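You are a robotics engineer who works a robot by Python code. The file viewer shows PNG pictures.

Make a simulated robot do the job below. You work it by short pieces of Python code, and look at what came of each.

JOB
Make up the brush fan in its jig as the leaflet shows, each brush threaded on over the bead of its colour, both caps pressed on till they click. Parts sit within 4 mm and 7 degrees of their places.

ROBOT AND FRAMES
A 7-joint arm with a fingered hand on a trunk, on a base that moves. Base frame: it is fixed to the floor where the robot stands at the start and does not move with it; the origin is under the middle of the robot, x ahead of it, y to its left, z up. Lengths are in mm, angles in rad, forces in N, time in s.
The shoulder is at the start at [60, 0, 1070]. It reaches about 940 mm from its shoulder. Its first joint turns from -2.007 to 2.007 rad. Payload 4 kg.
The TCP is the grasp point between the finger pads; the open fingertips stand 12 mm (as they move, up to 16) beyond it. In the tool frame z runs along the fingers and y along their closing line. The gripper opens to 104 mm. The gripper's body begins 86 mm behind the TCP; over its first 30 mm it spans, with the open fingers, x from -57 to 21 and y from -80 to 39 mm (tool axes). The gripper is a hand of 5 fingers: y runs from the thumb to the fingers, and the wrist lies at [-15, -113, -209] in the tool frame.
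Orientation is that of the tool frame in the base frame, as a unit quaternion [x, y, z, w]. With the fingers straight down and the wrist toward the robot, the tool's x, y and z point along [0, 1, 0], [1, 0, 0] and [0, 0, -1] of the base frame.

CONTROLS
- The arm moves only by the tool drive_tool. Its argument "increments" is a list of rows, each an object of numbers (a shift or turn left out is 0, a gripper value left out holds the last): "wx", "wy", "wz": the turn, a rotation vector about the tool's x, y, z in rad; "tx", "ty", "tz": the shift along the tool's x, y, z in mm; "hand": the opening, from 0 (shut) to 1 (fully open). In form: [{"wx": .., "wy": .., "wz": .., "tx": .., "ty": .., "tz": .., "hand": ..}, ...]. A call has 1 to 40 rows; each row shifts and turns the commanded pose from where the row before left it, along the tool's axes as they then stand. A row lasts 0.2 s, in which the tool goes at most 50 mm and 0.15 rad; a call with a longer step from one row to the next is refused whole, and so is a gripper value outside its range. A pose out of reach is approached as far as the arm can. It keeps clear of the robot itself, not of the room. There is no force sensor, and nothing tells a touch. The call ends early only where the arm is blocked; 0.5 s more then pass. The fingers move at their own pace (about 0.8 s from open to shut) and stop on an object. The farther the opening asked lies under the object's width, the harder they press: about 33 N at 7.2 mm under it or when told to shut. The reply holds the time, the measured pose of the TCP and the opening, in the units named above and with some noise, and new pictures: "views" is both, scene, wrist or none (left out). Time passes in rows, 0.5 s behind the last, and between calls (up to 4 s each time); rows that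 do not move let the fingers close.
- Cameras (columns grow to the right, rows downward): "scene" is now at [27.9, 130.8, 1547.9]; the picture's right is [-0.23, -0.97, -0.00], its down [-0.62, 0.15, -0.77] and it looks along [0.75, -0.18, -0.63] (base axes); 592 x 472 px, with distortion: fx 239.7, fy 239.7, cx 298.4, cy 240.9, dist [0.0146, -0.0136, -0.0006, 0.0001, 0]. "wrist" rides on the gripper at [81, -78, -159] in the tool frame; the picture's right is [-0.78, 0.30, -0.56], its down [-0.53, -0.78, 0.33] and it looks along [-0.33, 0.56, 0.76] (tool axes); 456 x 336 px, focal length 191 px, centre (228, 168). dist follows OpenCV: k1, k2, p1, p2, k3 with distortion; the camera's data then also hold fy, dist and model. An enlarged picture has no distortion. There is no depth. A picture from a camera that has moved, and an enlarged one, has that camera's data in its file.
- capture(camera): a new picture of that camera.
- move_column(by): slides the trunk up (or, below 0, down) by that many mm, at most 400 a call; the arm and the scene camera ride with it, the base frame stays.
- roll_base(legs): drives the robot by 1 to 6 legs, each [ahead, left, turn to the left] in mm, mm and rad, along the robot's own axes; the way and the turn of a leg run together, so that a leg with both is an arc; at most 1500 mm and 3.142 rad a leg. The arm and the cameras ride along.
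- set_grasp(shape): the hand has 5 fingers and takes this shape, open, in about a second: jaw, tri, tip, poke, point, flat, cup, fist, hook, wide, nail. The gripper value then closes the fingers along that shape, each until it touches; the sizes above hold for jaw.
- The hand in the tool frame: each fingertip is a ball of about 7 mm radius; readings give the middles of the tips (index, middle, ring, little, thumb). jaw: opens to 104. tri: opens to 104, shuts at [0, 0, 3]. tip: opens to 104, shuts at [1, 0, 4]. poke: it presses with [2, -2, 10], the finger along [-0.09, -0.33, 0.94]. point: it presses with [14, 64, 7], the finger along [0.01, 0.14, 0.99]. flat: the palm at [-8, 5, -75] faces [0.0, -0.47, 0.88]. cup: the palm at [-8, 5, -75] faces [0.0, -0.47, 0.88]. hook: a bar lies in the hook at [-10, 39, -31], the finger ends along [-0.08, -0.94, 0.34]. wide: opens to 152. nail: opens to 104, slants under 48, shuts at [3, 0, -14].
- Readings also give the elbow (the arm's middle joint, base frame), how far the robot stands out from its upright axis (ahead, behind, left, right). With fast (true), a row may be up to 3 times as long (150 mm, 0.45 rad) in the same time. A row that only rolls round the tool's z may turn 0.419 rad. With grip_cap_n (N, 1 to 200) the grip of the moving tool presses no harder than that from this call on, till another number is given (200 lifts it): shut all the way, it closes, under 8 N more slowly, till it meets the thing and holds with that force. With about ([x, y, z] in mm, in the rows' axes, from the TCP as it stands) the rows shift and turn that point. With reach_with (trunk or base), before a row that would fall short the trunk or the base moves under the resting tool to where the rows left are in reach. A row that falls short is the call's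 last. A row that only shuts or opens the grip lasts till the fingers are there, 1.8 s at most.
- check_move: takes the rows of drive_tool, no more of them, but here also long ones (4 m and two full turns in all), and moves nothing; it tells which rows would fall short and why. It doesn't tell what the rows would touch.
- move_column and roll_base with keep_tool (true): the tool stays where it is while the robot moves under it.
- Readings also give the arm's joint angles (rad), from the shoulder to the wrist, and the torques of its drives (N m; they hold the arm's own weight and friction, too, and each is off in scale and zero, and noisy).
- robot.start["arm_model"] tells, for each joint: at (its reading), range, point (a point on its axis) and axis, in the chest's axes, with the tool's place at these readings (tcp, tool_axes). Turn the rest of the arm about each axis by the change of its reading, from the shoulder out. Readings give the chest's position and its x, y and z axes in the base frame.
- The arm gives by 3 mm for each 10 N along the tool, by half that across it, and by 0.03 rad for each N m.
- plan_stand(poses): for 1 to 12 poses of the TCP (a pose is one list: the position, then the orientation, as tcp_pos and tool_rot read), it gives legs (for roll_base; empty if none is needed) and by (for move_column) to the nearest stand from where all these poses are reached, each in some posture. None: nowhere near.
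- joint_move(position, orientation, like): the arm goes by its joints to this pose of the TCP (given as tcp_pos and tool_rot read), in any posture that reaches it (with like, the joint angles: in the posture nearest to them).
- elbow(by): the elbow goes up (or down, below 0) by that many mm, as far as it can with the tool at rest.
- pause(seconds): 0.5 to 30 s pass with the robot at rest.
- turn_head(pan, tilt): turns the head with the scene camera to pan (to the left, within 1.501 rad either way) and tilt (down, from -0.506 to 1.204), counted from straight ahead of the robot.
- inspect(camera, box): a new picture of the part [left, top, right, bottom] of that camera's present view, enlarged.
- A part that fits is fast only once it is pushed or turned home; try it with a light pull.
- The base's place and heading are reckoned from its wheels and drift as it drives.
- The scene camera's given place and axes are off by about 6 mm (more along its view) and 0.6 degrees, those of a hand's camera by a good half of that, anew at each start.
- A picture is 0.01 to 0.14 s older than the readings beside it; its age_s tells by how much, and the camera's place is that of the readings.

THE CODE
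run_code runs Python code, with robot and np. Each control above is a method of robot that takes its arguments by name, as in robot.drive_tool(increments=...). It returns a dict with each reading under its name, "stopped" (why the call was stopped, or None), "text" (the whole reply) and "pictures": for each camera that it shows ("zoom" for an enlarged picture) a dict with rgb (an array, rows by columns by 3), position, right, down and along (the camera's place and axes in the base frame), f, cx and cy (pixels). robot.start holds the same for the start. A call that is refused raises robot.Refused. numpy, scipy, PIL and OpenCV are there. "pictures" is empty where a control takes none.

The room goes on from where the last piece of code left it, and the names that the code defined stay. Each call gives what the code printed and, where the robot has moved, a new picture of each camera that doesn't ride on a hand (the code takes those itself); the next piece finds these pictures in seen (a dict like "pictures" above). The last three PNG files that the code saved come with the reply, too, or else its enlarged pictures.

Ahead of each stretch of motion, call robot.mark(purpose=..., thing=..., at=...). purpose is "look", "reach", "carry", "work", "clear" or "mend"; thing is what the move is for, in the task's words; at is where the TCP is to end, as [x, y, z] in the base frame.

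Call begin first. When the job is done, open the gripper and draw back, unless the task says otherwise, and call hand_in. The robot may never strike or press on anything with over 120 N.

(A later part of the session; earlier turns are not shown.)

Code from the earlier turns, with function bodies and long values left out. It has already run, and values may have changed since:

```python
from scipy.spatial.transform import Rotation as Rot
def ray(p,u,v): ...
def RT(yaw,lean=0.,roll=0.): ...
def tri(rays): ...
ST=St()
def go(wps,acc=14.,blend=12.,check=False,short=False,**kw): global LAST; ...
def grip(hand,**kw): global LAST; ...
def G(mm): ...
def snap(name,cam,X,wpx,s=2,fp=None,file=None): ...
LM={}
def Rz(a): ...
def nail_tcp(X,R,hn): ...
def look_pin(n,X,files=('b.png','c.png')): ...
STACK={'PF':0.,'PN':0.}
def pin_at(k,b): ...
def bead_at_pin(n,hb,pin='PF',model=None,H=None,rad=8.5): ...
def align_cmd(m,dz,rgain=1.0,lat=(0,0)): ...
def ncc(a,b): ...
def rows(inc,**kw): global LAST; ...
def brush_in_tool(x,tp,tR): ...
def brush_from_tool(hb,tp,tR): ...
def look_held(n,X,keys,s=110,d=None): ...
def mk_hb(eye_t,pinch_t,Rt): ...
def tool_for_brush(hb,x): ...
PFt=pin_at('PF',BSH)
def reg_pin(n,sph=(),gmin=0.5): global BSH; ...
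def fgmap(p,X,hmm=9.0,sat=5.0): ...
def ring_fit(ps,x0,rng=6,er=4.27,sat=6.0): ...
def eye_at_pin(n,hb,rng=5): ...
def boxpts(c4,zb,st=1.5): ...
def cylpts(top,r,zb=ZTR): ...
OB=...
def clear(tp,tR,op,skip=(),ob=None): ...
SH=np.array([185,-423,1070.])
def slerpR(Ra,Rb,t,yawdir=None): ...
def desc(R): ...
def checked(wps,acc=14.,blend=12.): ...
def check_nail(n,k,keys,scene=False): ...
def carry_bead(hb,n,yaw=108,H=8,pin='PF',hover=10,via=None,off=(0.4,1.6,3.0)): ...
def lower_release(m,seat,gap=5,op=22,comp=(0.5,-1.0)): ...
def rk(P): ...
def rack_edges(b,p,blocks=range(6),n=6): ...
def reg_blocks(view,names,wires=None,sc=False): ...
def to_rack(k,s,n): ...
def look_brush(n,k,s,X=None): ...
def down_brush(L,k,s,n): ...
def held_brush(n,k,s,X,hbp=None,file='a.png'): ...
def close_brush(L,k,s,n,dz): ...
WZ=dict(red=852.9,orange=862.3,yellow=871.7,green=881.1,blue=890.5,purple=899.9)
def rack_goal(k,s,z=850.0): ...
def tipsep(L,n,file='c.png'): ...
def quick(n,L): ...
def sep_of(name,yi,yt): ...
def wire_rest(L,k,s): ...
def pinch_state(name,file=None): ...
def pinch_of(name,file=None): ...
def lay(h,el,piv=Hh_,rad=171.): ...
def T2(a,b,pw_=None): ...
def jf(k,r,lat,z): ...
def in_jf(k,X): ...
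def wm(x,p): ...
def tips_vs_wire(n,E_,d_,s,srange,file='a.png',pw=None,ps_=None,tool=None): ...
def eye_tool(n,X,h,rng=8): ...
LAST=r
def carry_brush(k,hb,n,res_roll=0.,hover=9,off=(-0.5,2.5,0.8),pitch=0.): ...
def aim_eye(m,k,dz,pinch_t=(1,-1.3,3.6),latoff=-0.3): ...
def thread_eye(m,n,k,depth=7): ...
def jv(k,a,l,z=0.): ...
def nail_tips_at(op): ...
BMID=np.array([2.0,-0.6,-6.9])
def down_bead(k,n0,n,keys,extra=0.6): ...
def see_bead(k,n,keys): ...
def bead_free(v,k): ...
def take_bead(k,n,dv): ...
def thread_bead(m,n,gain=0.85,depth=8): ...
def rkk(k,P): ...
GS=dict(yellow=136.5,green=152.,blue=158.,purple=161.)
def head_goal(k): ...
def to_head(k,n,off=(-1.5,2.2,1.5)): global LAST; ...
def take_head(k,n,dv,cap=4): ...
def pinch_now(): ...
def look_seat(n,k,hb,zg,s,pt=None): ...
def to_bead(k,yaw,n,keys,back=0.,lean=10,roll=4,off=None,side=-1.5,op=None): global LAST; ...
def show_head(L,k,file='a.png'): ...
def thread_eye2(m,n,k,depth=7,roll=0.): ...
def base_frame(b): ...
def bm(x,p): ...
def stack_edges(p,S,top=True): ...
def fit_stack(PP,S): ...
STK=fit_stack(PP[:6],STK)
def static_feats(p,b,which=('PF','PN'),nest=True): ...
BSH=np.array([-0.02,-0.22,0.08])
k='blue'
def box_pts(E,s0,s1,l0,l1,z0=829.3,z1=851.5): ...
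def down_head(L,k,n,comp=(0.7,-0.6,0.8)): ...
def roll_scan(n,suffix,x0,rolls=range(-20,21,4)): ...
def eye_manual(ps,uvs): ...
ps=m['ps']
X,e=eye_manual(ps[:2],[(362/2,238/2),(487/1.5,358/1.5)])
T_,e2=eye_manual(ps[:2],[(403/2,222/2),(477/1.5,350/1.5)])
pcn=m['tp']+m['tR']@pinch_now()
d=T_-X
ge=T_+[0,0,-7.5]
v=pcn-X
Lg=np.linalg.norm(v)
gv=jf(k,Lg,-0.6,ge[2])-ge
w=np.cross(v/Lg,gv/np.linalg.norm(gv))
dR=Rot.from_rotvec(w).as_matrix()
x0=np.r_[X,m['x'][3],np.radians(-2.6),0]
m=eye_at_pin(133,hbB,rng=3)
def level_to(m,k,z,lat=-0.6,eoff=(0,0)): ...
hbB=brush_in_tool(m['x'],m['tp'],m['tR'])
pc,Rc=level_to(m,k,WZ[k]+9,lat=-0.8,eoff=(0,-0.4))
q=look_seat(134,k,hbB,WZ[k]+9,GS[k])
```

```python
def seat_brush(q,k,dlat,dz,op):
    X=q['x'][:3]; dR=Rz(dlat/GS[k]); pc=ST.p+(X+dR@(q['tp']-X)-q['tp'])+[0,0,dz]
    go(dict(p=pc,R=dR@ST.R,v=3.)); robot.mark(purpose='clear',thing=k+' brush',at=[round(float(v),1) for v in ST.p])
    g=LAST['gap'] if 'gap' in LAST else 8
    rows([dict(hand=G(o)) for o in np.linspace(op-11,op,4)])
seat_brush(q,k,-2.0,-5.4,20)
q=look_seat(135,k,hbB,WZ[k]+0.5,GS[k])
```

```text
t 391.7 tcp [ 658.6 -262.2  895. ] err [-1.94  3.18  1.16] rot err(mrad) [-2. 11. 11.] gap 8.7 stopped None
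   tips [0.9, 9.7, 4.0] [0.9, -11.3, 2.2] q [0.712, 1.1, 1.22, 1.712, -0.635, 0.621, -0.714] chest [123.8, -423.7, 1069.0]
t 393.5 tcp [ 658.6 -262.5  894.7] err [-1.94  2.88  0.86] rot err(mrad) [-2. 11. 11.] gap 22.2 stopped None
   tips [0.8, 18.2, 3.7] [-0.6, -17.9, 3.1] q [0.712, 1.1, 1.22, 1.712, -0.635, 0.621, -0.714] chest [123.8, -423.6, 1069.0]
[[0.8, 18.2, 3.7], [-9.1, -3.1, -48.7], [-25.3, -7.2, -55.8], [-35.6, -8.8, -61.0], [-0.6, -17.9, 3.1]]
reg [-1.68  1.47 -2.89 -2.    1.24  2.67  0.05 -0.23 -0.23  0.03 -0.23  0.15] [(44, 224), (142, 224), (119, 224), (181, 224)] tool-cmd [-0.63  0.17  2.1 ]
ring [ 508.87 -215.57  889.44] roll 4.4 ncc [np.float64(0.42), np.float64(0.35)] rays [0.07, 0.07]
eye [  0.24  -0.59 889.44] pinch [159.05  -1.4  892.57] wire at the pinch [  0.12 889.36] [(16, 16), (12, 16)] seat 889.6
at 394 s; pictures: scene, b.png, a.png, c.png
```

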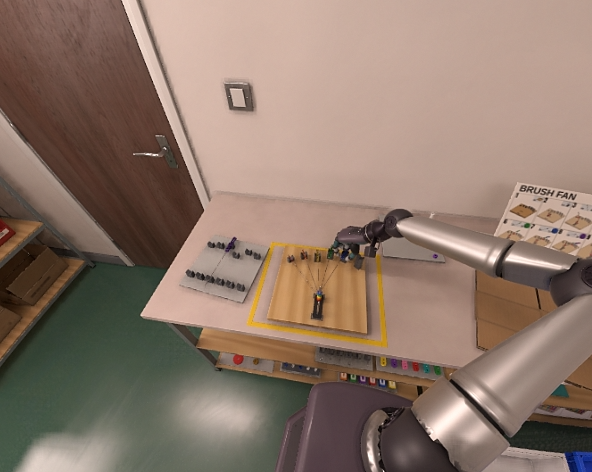

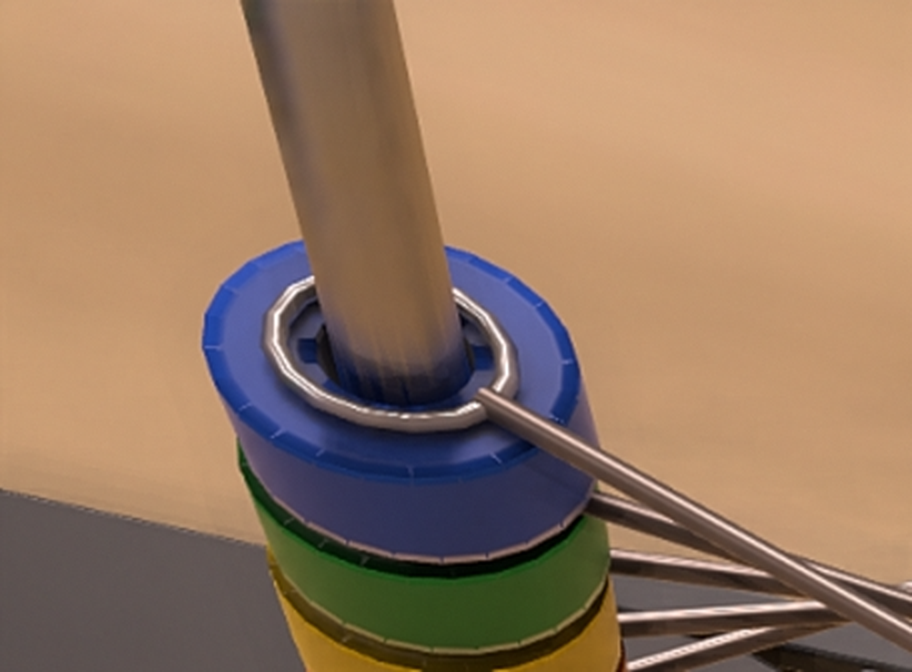

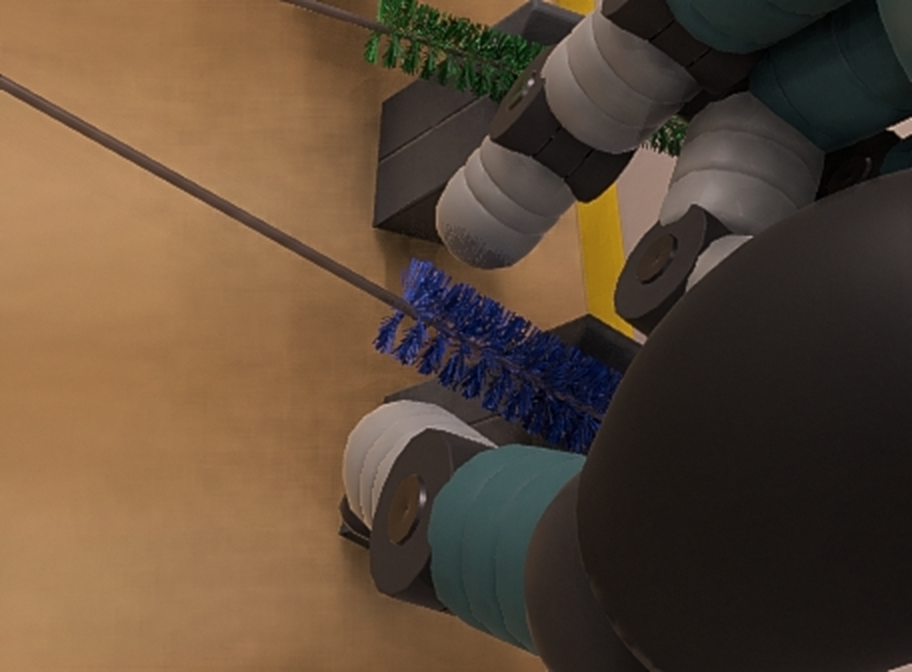

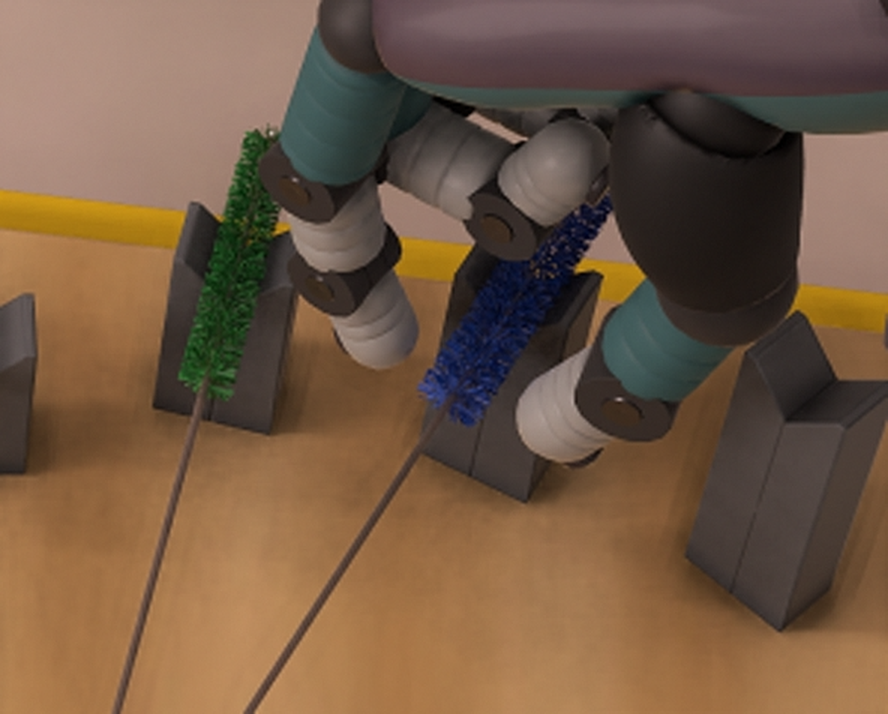

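```python
STACK['PF']+=1.2
PP=[]
for n in (133,134,135):
    ps,tp,tR,fix=reg_pin(n); PP+= [ps[2],ps[3]]
STK=fit_stack(PP,STK)
for yaw in (40,50,60,70):
    Ro=RT(yaw,10,4); g=nail_tcp(LM['purple'],Ro,3); w=g+Ro@[-15,-113,-209]
    print(yaw,clear(g,Ro,22,skip=('purple',)),round(np.linalg.norm(w-SH)))
keys=['black','purple']
to_bead('purple',58,136,keys,off=(0.5,4.0,-2.5),side=0.5)
```

```text
reg [-0.56  2.08 -1.77  0.88 -0.89  0.95 -0.18 -0.32 -0.17  0.13 -0.13  0.1 ] [(38, 224), (114, 224), (124, 224), (175, 224)] tool-cmd [ 0.07  2.44 22.83]
reg [-1.45  2.17 -1.78 -1.01  0.35  1.2  -0.08 -0.32 -0.08  0.12 -0.13  0.15] [(43, 224), (128, 224), (126, 224), (173, 224)] tool-cmd [-0.11  2.61  7.29]
reg [-1.68  1.47 -2.89 -1.98  1.3   2.67  0.05 -0.23 -0.23  0.03 -0.23  0.15] [(43, 224), (140, 224), (120, 224), (180, 224)] tool-cmd [-0.63  0.18  2.1 ]
[[ -0.05  -0.13 852.2 ]
 [ -0.3    0.27 861.6 ]
 [ -0.28  -0.19 871.  ]
 [ -0.21   0.17 879.67]
 [  0.06  -0.24 889.08]] [(49, 56), (48, 56), (51, 56), (47, 56), (49, 56), (49, 56)]
40 ('cap2', np.float64(13.3), np.float64(2.0)) 633
50 ('cap2', np.float64(12.1), np.float64(2.0)) 652
60 ('cap2', np.float64(10.3), np.float64(2.0)) 671
70 ('cap2', np.float64(8.2), np.float64(2.0)) 688
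16 rows: every row is in reach
t 396.8 tcp [ 796.2 -593.1  869.8] err [ 0.05  4.   -3.31] rot err(mrad) [ 1. 14.  9.] gap 22.3 stopped None
   tips [0.1, 17.8, 3.8] [-0.6, -17.9, 3.1] q [0.716, 1.429, 1.159, 0.593, -0.55, 1.422, -1.21] chest [125.3, -423.4, 1069.7]
wrist offsets [[1.17, 0.01, 0.06]]
reg w136 [-1.05  0.03 -0.34  0.07  0.27 -0.17] rms 0.03 1
tool-cmd [ 1.1   2.24 -2.51] [-0.04  0.39  0.56]
at 398 s; pictures: scene, a.png, b.png
```

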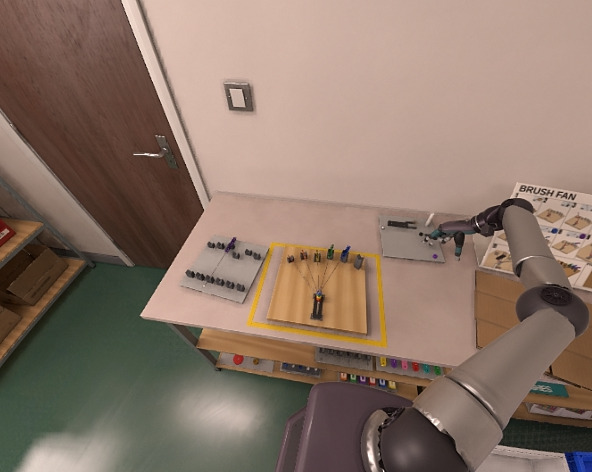

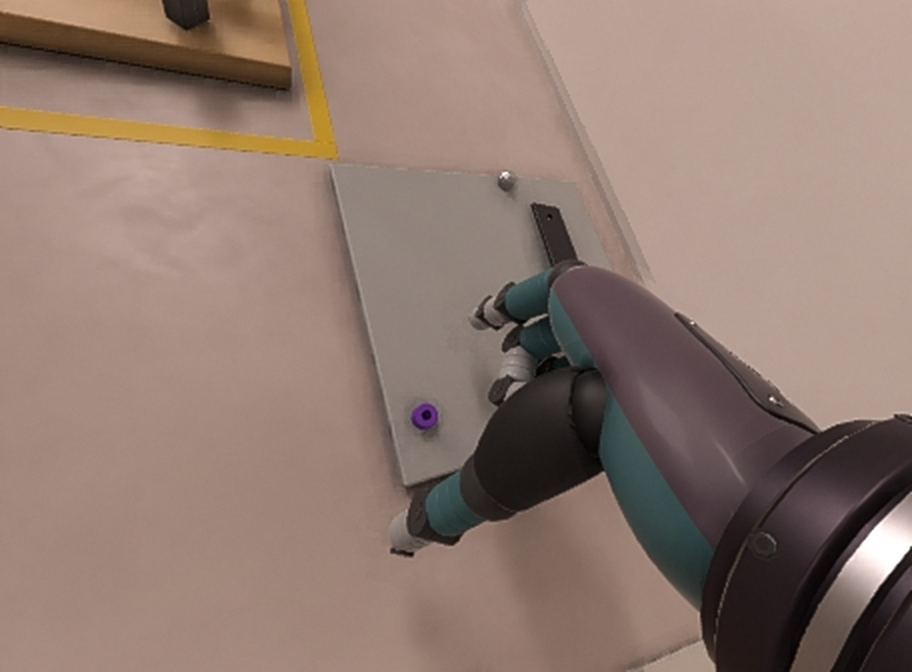

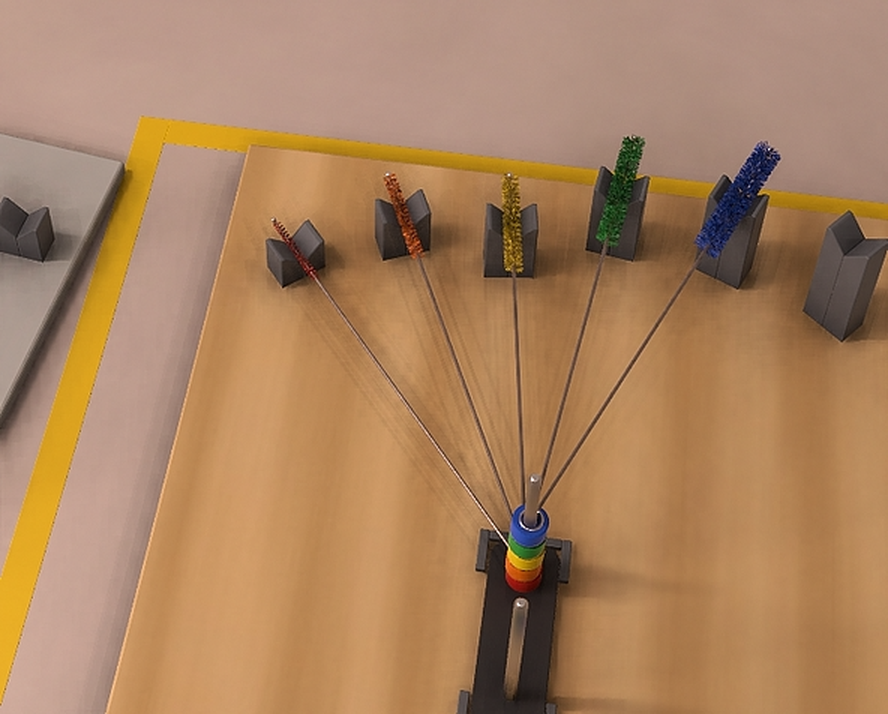

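```python
snap('w136_cap1','wrist',[897,-402.6,836],76); snap('w136_plate','wrist',[931,-445,836],76)
dv=down_bead('purple',136,137,keys); print(bead_free('w137','purple')-BMID)
snap('w137_cap1','wrist',[897,-402.6,836],76,file='a.png'); snap('w137_plate','wrist',[931,-445,836],76,file='c.png');
```

```text
t 400.2 tcp [ 795.9 -590.   826.1] err [ 1.03  5.23 -3.12] rot err(mrad) [ 0. 10.  7.] gap 20.0 stopped None
   tips [2.4, 17.0, -12.8] [2.2, -18.4, -15.2] q [0.721, 1.489, 1.164, 0.611, -0.583, 1.367, -1.229] chest [124.9, -423.9, 1065.7]
wrist offsets [[0.6, 1.24, 0.18]]
reg w137 [-0.49 -1.2  -0.42  0.05  0.01 -0.08] rms 0.03 1
tool-cmd [ 0.52  2.9  -1.17] bead mid in tool [ 0.82 -0.73 -5.13] to go (tool) [-1.18 -0.13  1.77] nail height 5.5 [2.4, 17.0, -12.8] [2.2, -18.4, -15.2]
w137 purple z 838.43 71 mid in tool [ 1.34 -1.28 -6.16]
[-0.66 -0.68  0.74]
at 400 s; pictures: scene, b.png, a.png, c.png
```

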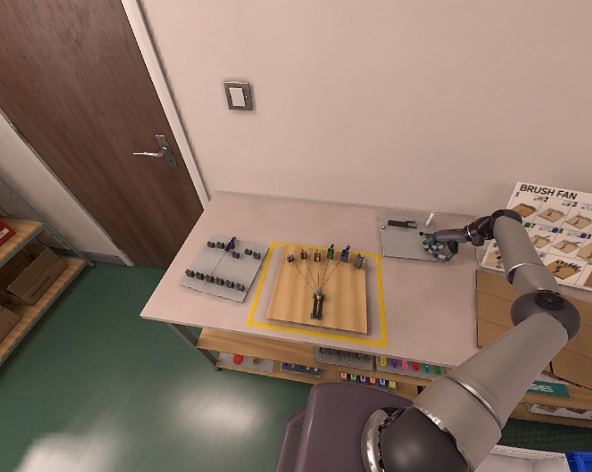

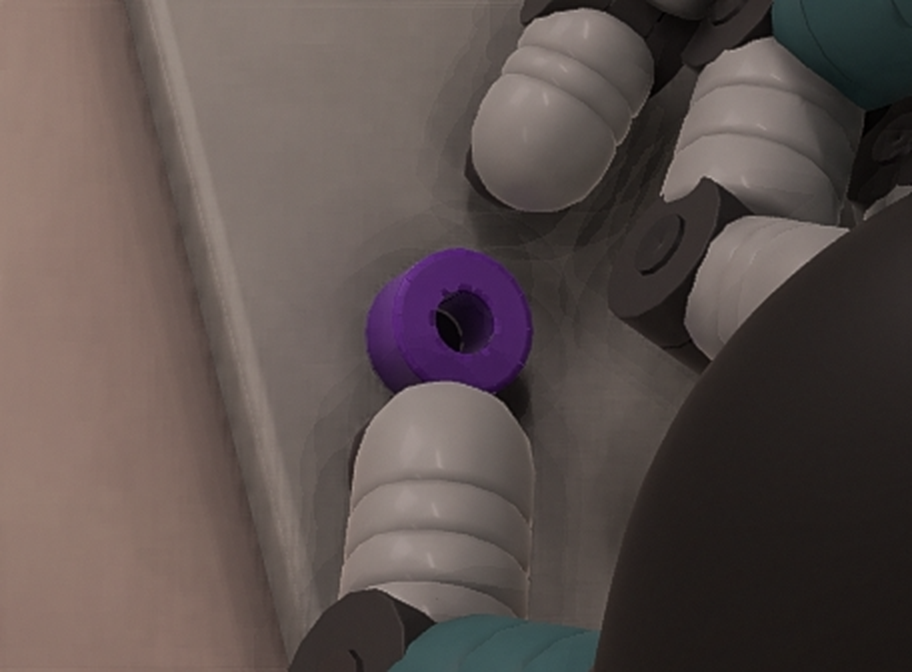

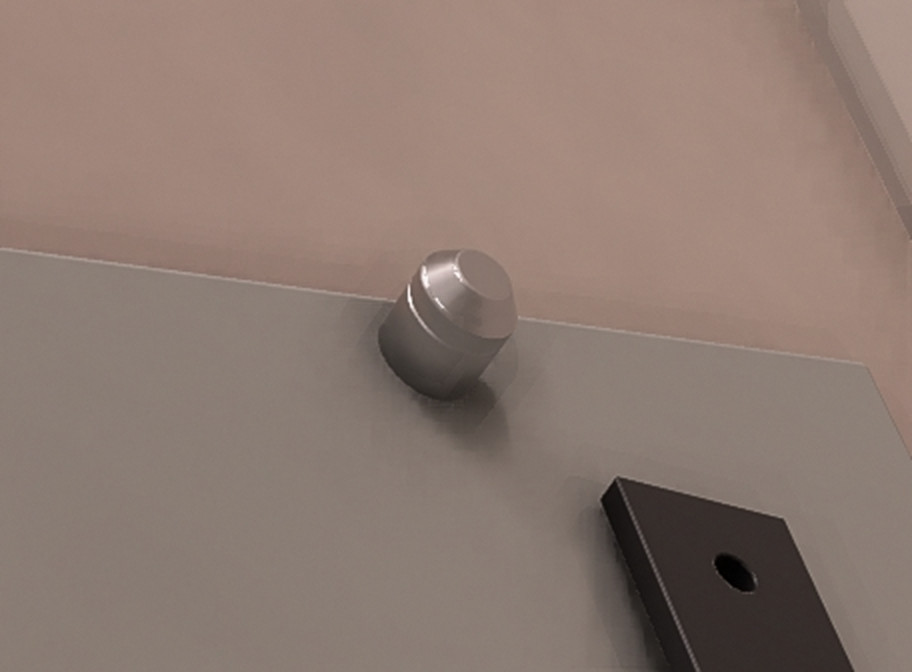

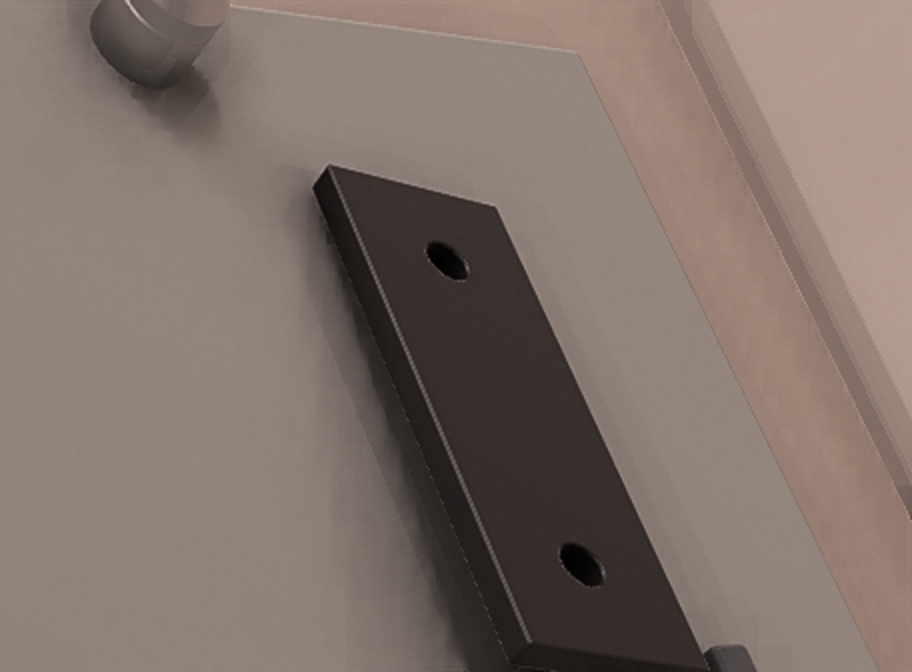

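```python
hb=take_bead('purple',138,np.array([-0.7,-0.5,1.0]))
```

```text
t 401.9 tcp [ 795.  -591.6  825.6] err [-0.01  4.39 -2.55] rot err(mrad) [ 0. 10.  7.] gap 8.7 stopped None
   tips [3.4, 9.7, -13.6] [2.9, -14.4, -14.5] q [0.721, 1.491, 1.162, 0.613, -0.583, 1.365, -1.23] chest [124.8, -423.9, 1065.7]
[[3.4, 9.7, -13.6], [-9.8, -4.2, -53.8], [-24.9, -7.2, -60.6], [-36.1, -8.6, -67.0], [2.9, -14.4, -14.5]]
t 402.8 tcp [ 797.7 -592.2  834.6] err [ 2.69  3.79 -3.55] rot err(mrad) [ 0. 10.  7.] gap 8.4 stopped None
   tips [3.4, 9.7, -13.6] [2.9, -14.4, -14.5] q [0.717, 1.478, 1.164, 0.602, -0.578, 1.381, -1.227] chest [124.9, -423.9, 1065.7]
w138 top (tool) [  3.04  -1.9  -10.24] axis (tool) [ 0.15 -0.19 -0.97] tilt deg (world) [-2.11 -6.44] 67 68 tips [  3.44  10.47 -14.  ] [  2.14 -12.7  -14.6 ]
guess [ 2.44 -1.32 -9.1 ] [ 0.17 -0.14 -0.98]
at 403 s; pictures: scene, b.png, a.png
```

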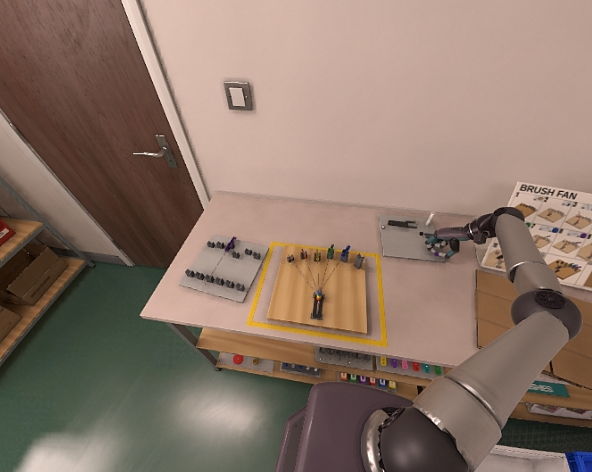

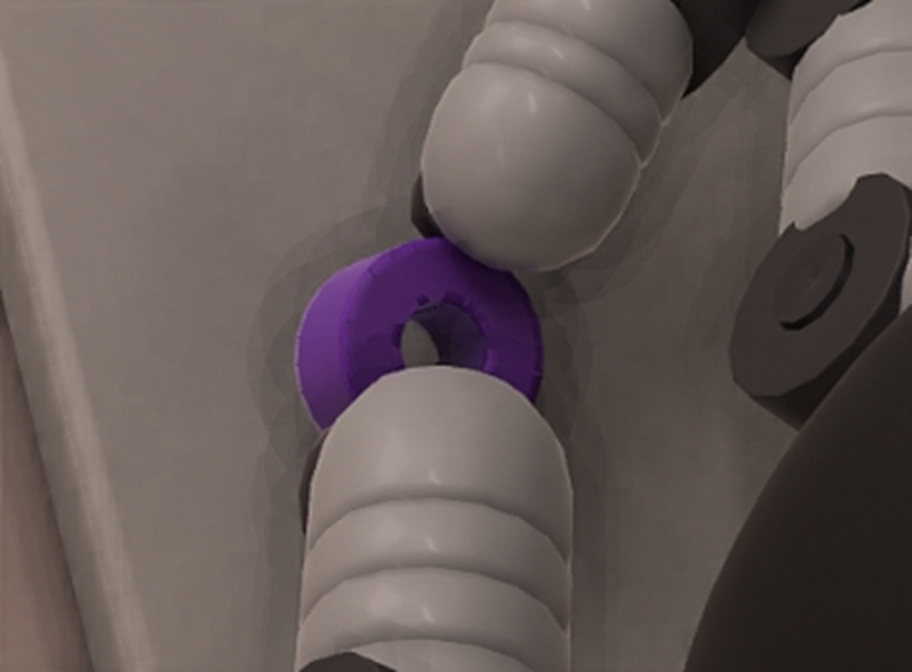

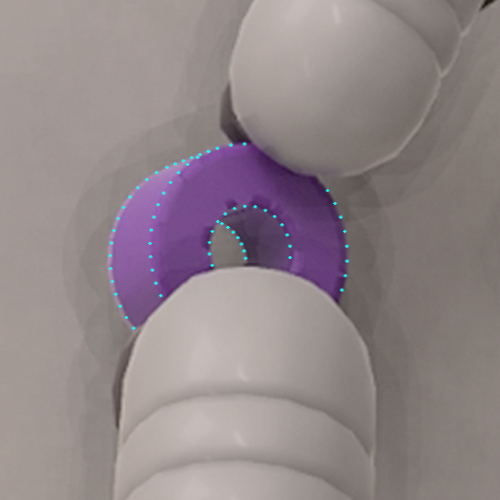

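```python
del OB['purple']; a0=np.array([0.175,-0.185,-0.97]); hb=(np.array([3.1,-2.0,-10.4]),a0/np.linalg.norm(a0))
if carry_bead(hb,139,hover=5,off=(-0.8,1.0,0.5)): m=bead_at_pin(139,hb)
```

```text
17 rows: every row is in reach
t 407.4 tcp [ 508.4 -213.6  923.5] err [-2.37  1.98  1.14] rot err(mrad) [ 5. 13.  6.] gap 8.3 stopped None
   tips [3.4, 9.7, -13.6] [2.9, -14.4, -14.5] q [0.529, 1.042, 1.356, 1.799, -0.585, 1.072, -0.867] chest [124.6, -422.6, 1070.0]
reg [-1.06  0.16 -0.43  4.18  2.34 -0.66  0.09 -0.18 -0.33  0.   -0.24  0.09] [(52, 224), (82, 224), (123, 224), (174, 224)] held [(62, 142), (72, 142)] of [63, 71] med 0.073 tool-cmd [-1.2   1.64  0.62]
bottom - pin tip [-0.52  0.32  5.67] tilt [2.45 1.4 ] in tool [  3.14  -2.25 -10.8 ] [ 0.13 -0.17 -0.98]
at 407 s; pictures: scene, b.png, c.png, a.png
```

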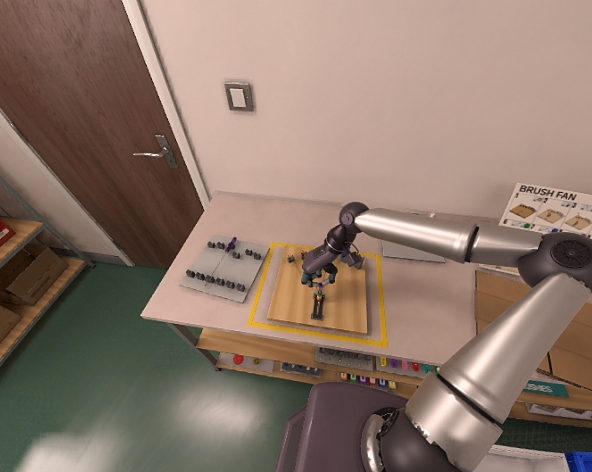

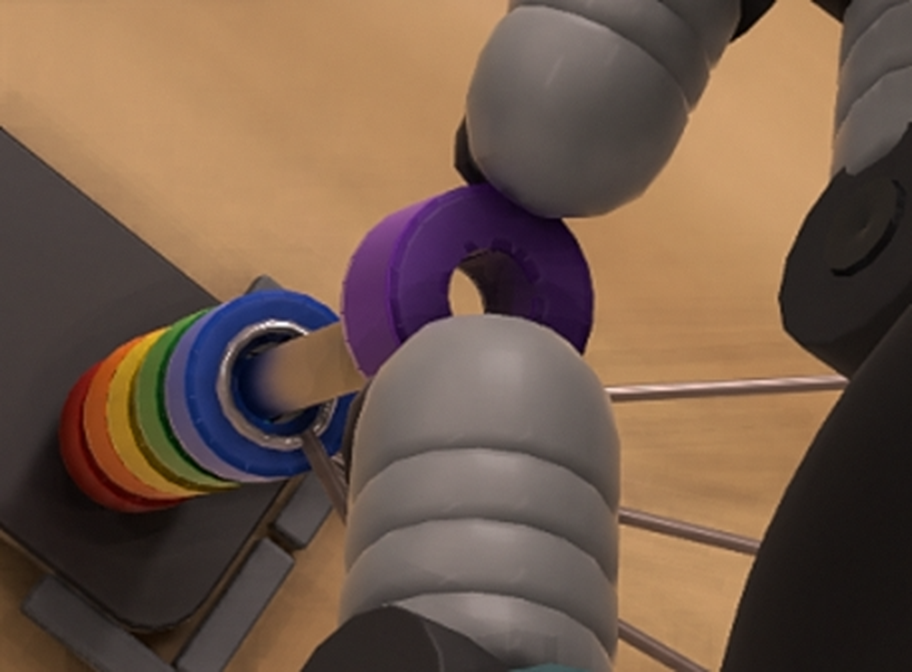

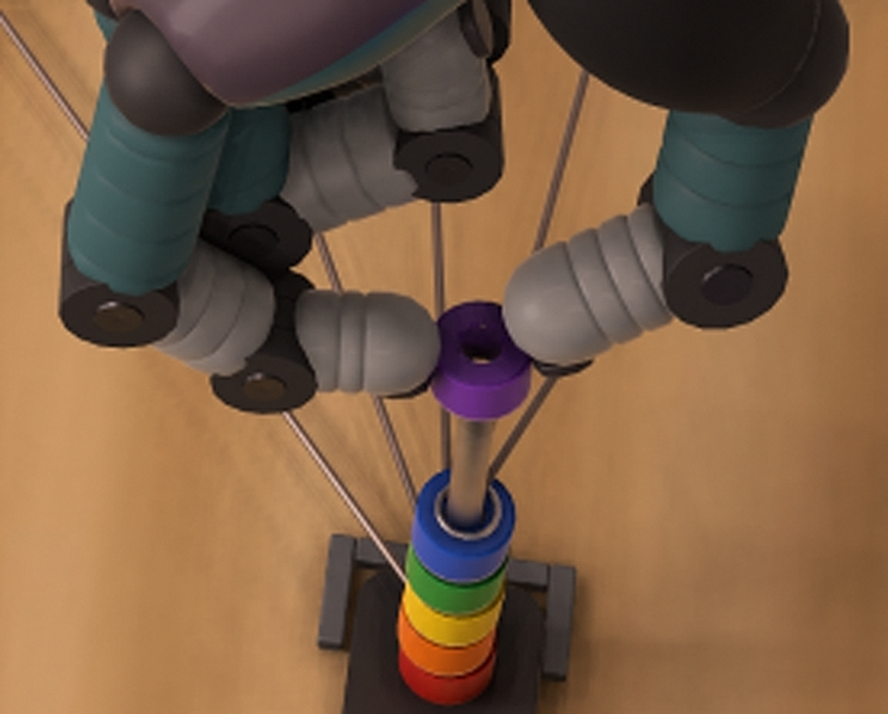

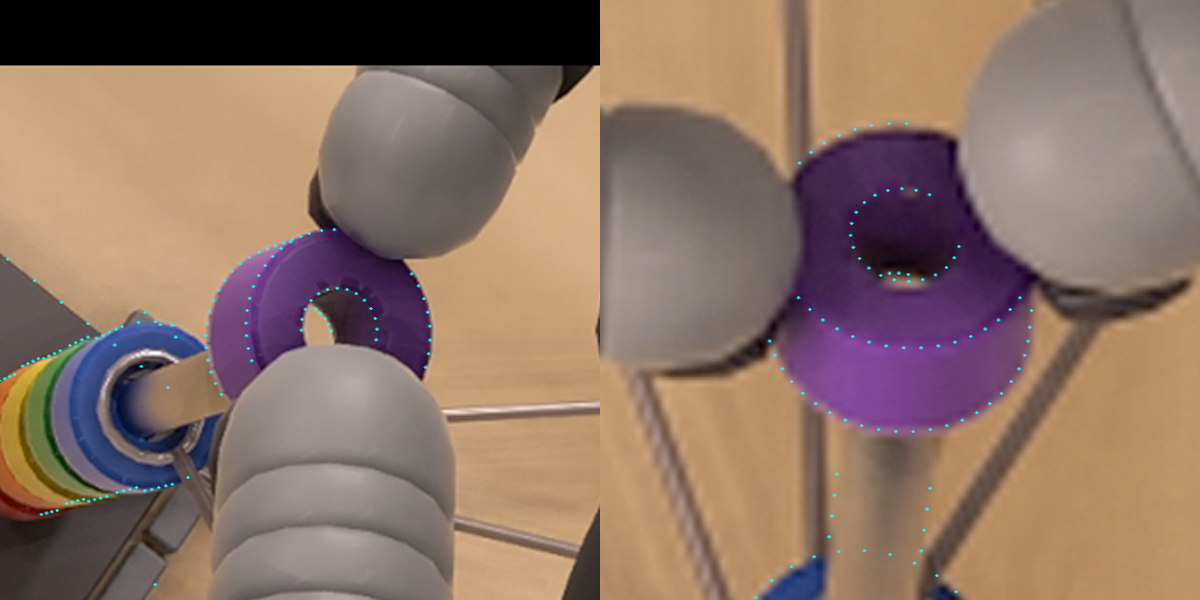

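```python
pc,Rc=align_cmd(m,2.5,rgain=0.65); go(dict(p=pc,R=Rc,v=8.)); look_pin(140,m['pin']+[0,0,5]); m=bead_at_pin(140,m['hb'])
```

```text
t 408.3 tcp [ 509.7 -213.8  920.7] err [-1.69  2.05  1.46] rot err(mrad) [ 1. 12.  9.] gap 8.3 stopped None
   tips [3.4, 9.7, -13.6] [2.9, -14.4, -14.5] q [0.546, 1.037, 1.36, 1.827, -0.6, 1.033, -0.873] chest [124.6, -422.6, 1070.0]
reg [-0.5  -0.9  -0.25  3.29  2.29 -2.64  0.04 -0.16 -0.39  0.05 -0.23  0.1 ] [(54, 224), (82, 224), (134, 224), (174, 224)] held [(59, 142), (72, 142)] of [63, 72] med 0.064 tool-cmd [-1.62  1.38  1.07]
bottom - pin tip [-0.38 -0.11  2.66] tilt [0.45 0.1 ] in tool [  3.02  -2.1  -10.53] [ 0.14 -0.17 -0.97]
at 408 s; pictures: scene, b.png, c.png, a.png
```

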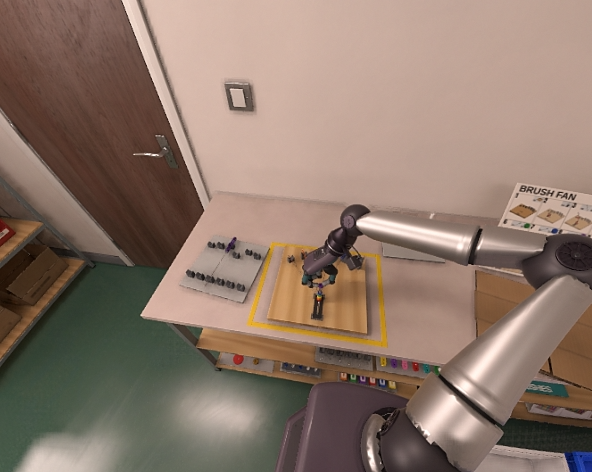

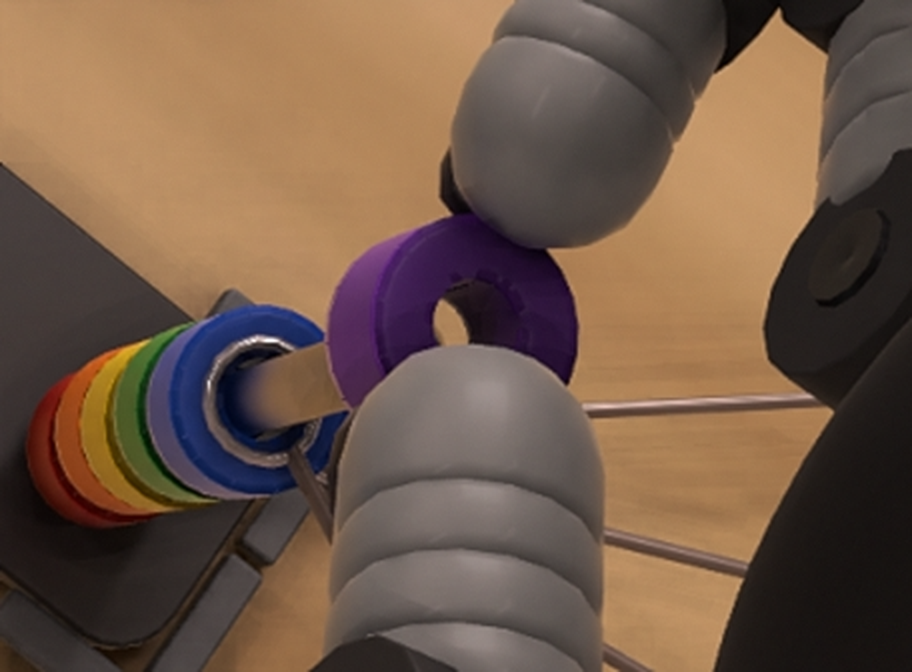

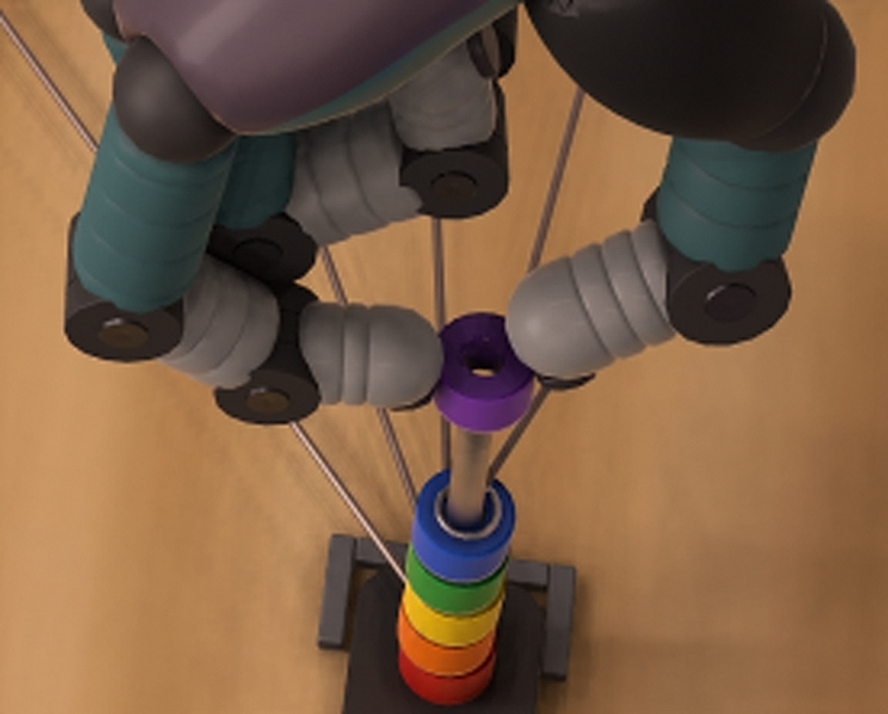

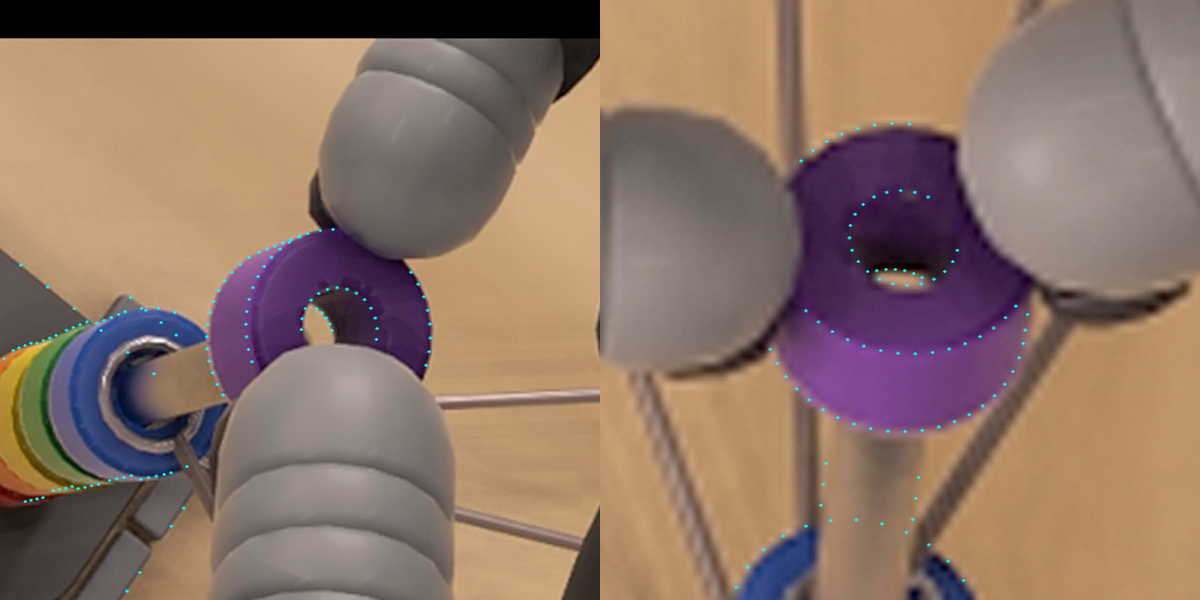

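```python
m=thread_bead(m,141)
```

```text
t 409.5 tcp [ 510.7 -213.3  909.1] err [-1.01  2.46  0.52] rot err(mrad) [ 1. 12.  9.] gap 8.3 stopped None
   tips [3.4, 9.7, -13.6] [2.9, -14.4, -14.5] q [0.534, 1.052, 1.337, 1.827, -0.614, 1.014, -0.876] chest [124.7, -422.5, 1070.0]
reg [-0.9  -0.11  1.89  1.15  1.48 -1.64 -0.09  0.02  0.35  0.31 -0.08  0.19] [(48, 224), (87, 224), (134, 224), (158, 224)] held [(61, 142), (71, 142)] of [63, 72] med 0.064 tool-cmd [-0.93  2.16  1.11]
bottom - pin tip [ 0.32  0.22 -8.15] tilt [1.44 4.39] in tool [  2.83  -1.8  -10.4 ] [ 0.1  -0.11 -0.99]
at 410 s; pictures: scene, b.png, c.png, a.png
```

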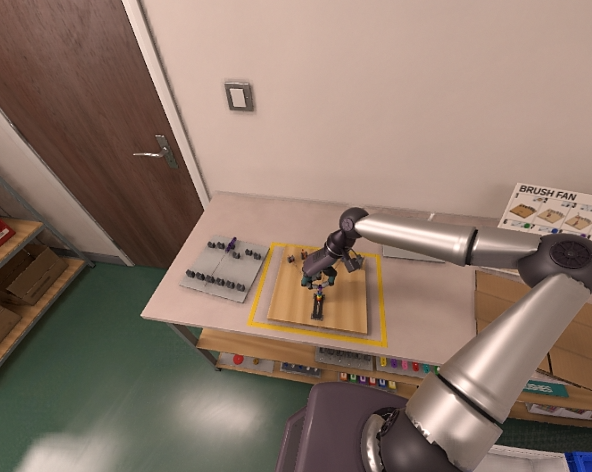

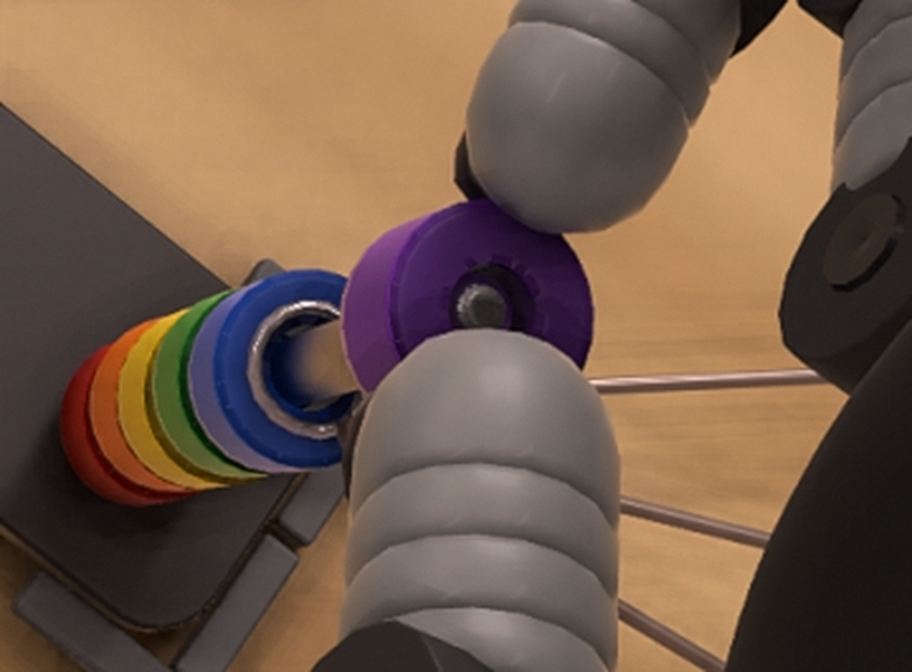

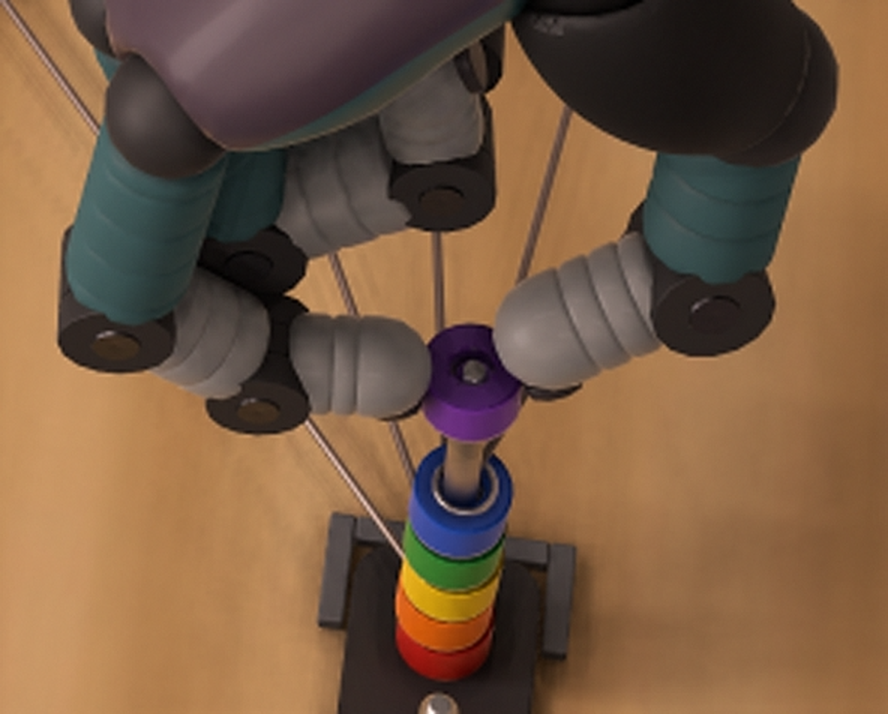

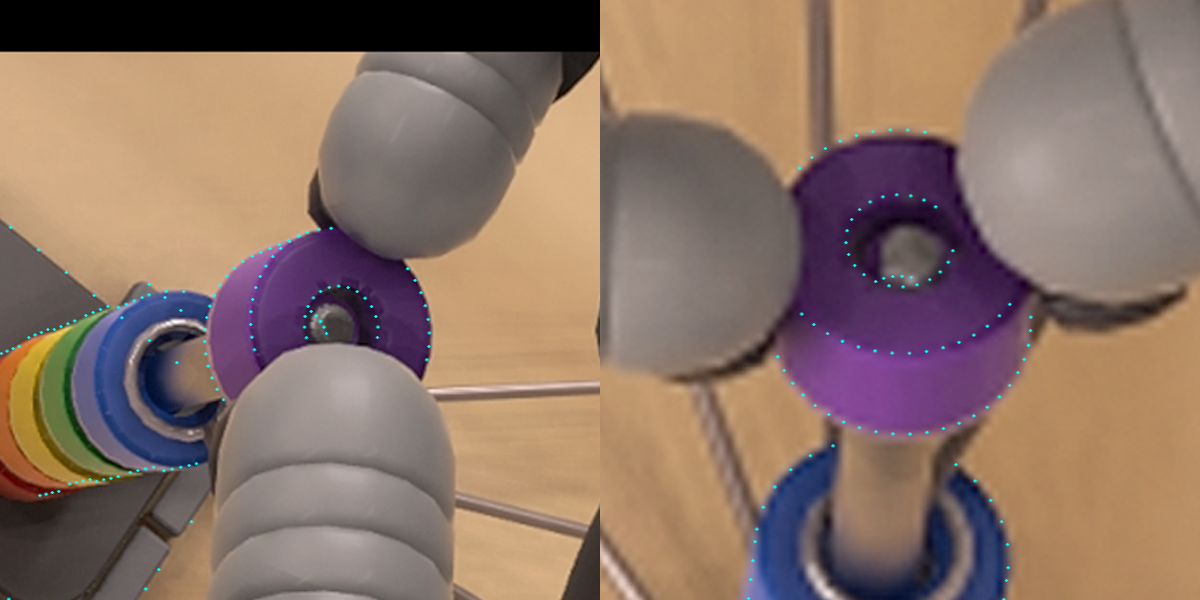

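```python
lower_release(m,844.2+STACK['PF'],gap=4.5,comp=(-0.8,-3.0))
robot.mark(purpose='clear',thing='purple bead',at=[round(float(v),1) for v in ST.p]); grip(G(22)); STACK['PF']+=8
look_pin(142,np.r_[PFt[:2],897]); print(STACK)
```

```text
t 410.8 tcp [ 509.9 -215.1  892.4] err [-1.55  1.65  1.89] rot err(mrad) [ 1. 12.  9.] gap 8.3 stopped None
   tips [3.4, 9.7, -13.6] [2.9, -14.4, -14.5] q [0.527, 1.082, 1.311, 1.836, -0.649, 0.988, -0.874] chest [124.1, -422.5, 1069.6]
t 412.3 tcp [ 510.  -215.2  892.2] err [-1.45  1.55  1.69] rot err(mrad) [ 1. 12.  9.] gap 21.5 stopped None
   tips [3.3, 17.8, -13.8] [2.6, -19.3, -14.9] q [0.527, 1.082, 1.311, 1.836, -0.649, 0.988, -0.874] chest [124.1, -422.6, 1069.6]
{'PF': 53.90000000000005, 'PN': 0.0}
at 412 s; pictures: scene, b.png, c.png
```

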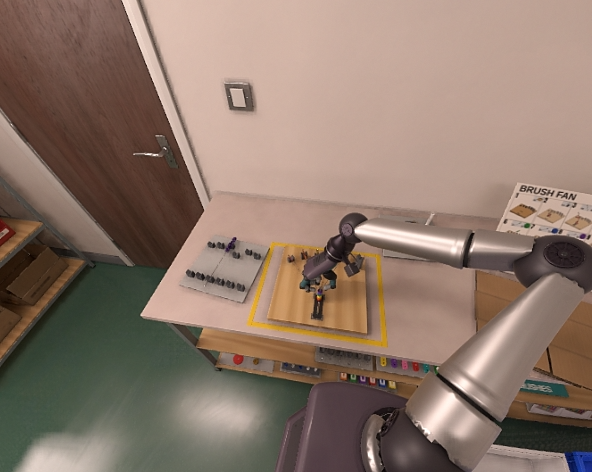

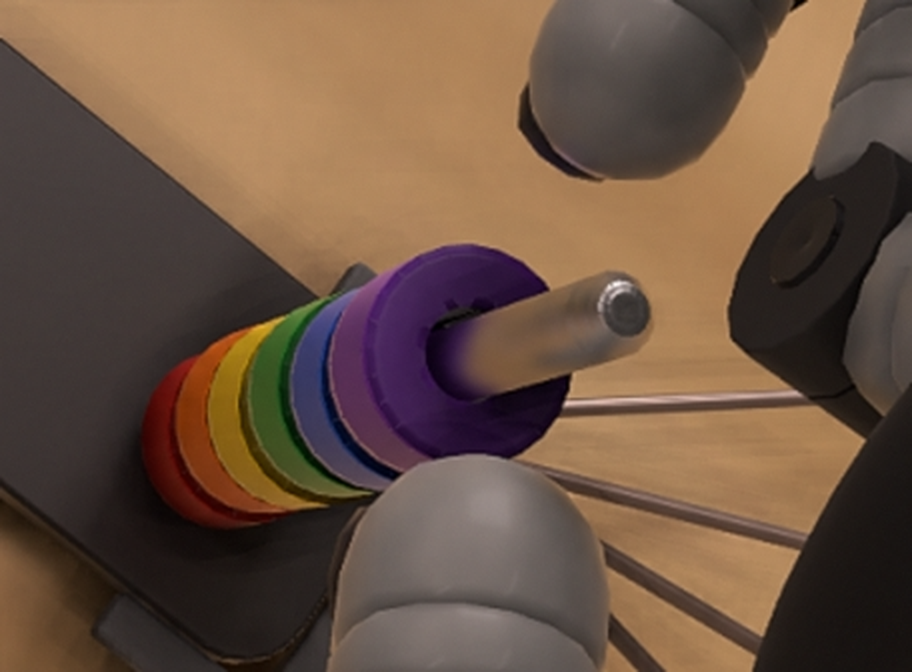

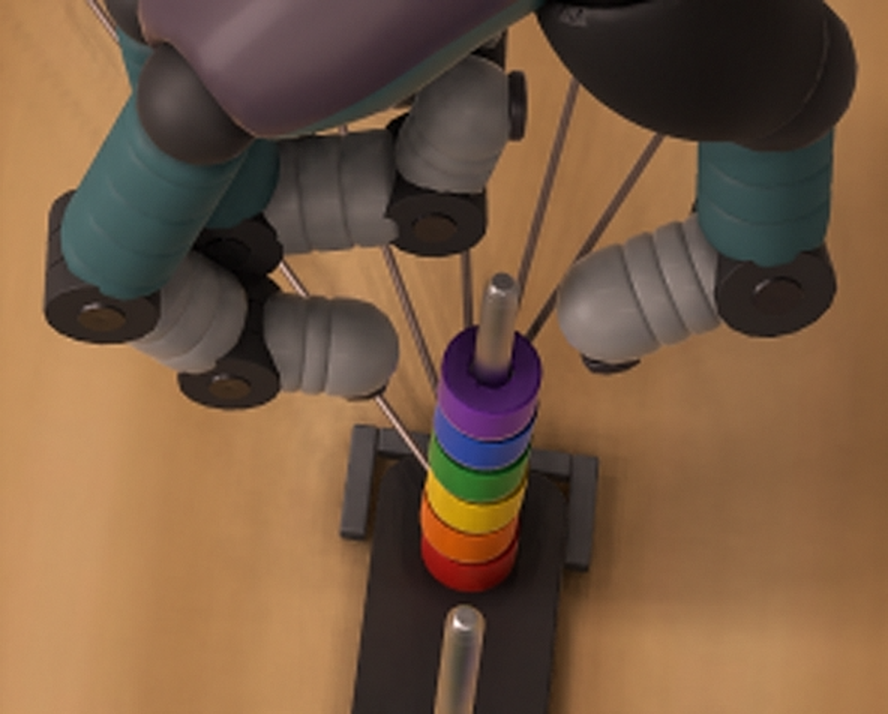

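```python
STK.append(np.r_[pin_at('PF',BSH)[:2],898.3])
k='purple'; L=to_head(k,143,off=(-3.9,1.4,0.8)); show_head(L,k)
```

```text
16 rows: every row is in reach
t 416.3 tcp [613.  155.8 894. ] err [-4.62  2.28  1.03] rot err(mrad) [ 0. 10.  8.] gap 21.7 stopped None
   tips [3.3, 17.8, -13.8] [2.6, -19.3, -14.9] q [-0.442, 1.306, 1.075, 0.815, -0.709, 0.834, -0.538] chest [126.2, -421.7, 1067.8]
reg [ 0.69  0.15  1.36 -1.26  1.13  2.27] [(168, 306)] tool [613.57 155.46 894.7 ]
tool-cmd [-4.05  1.94  1.73] rot [0.13 0.27 0.37]
at 418 s; pictures: scene, b.png, c.png, a.png
```

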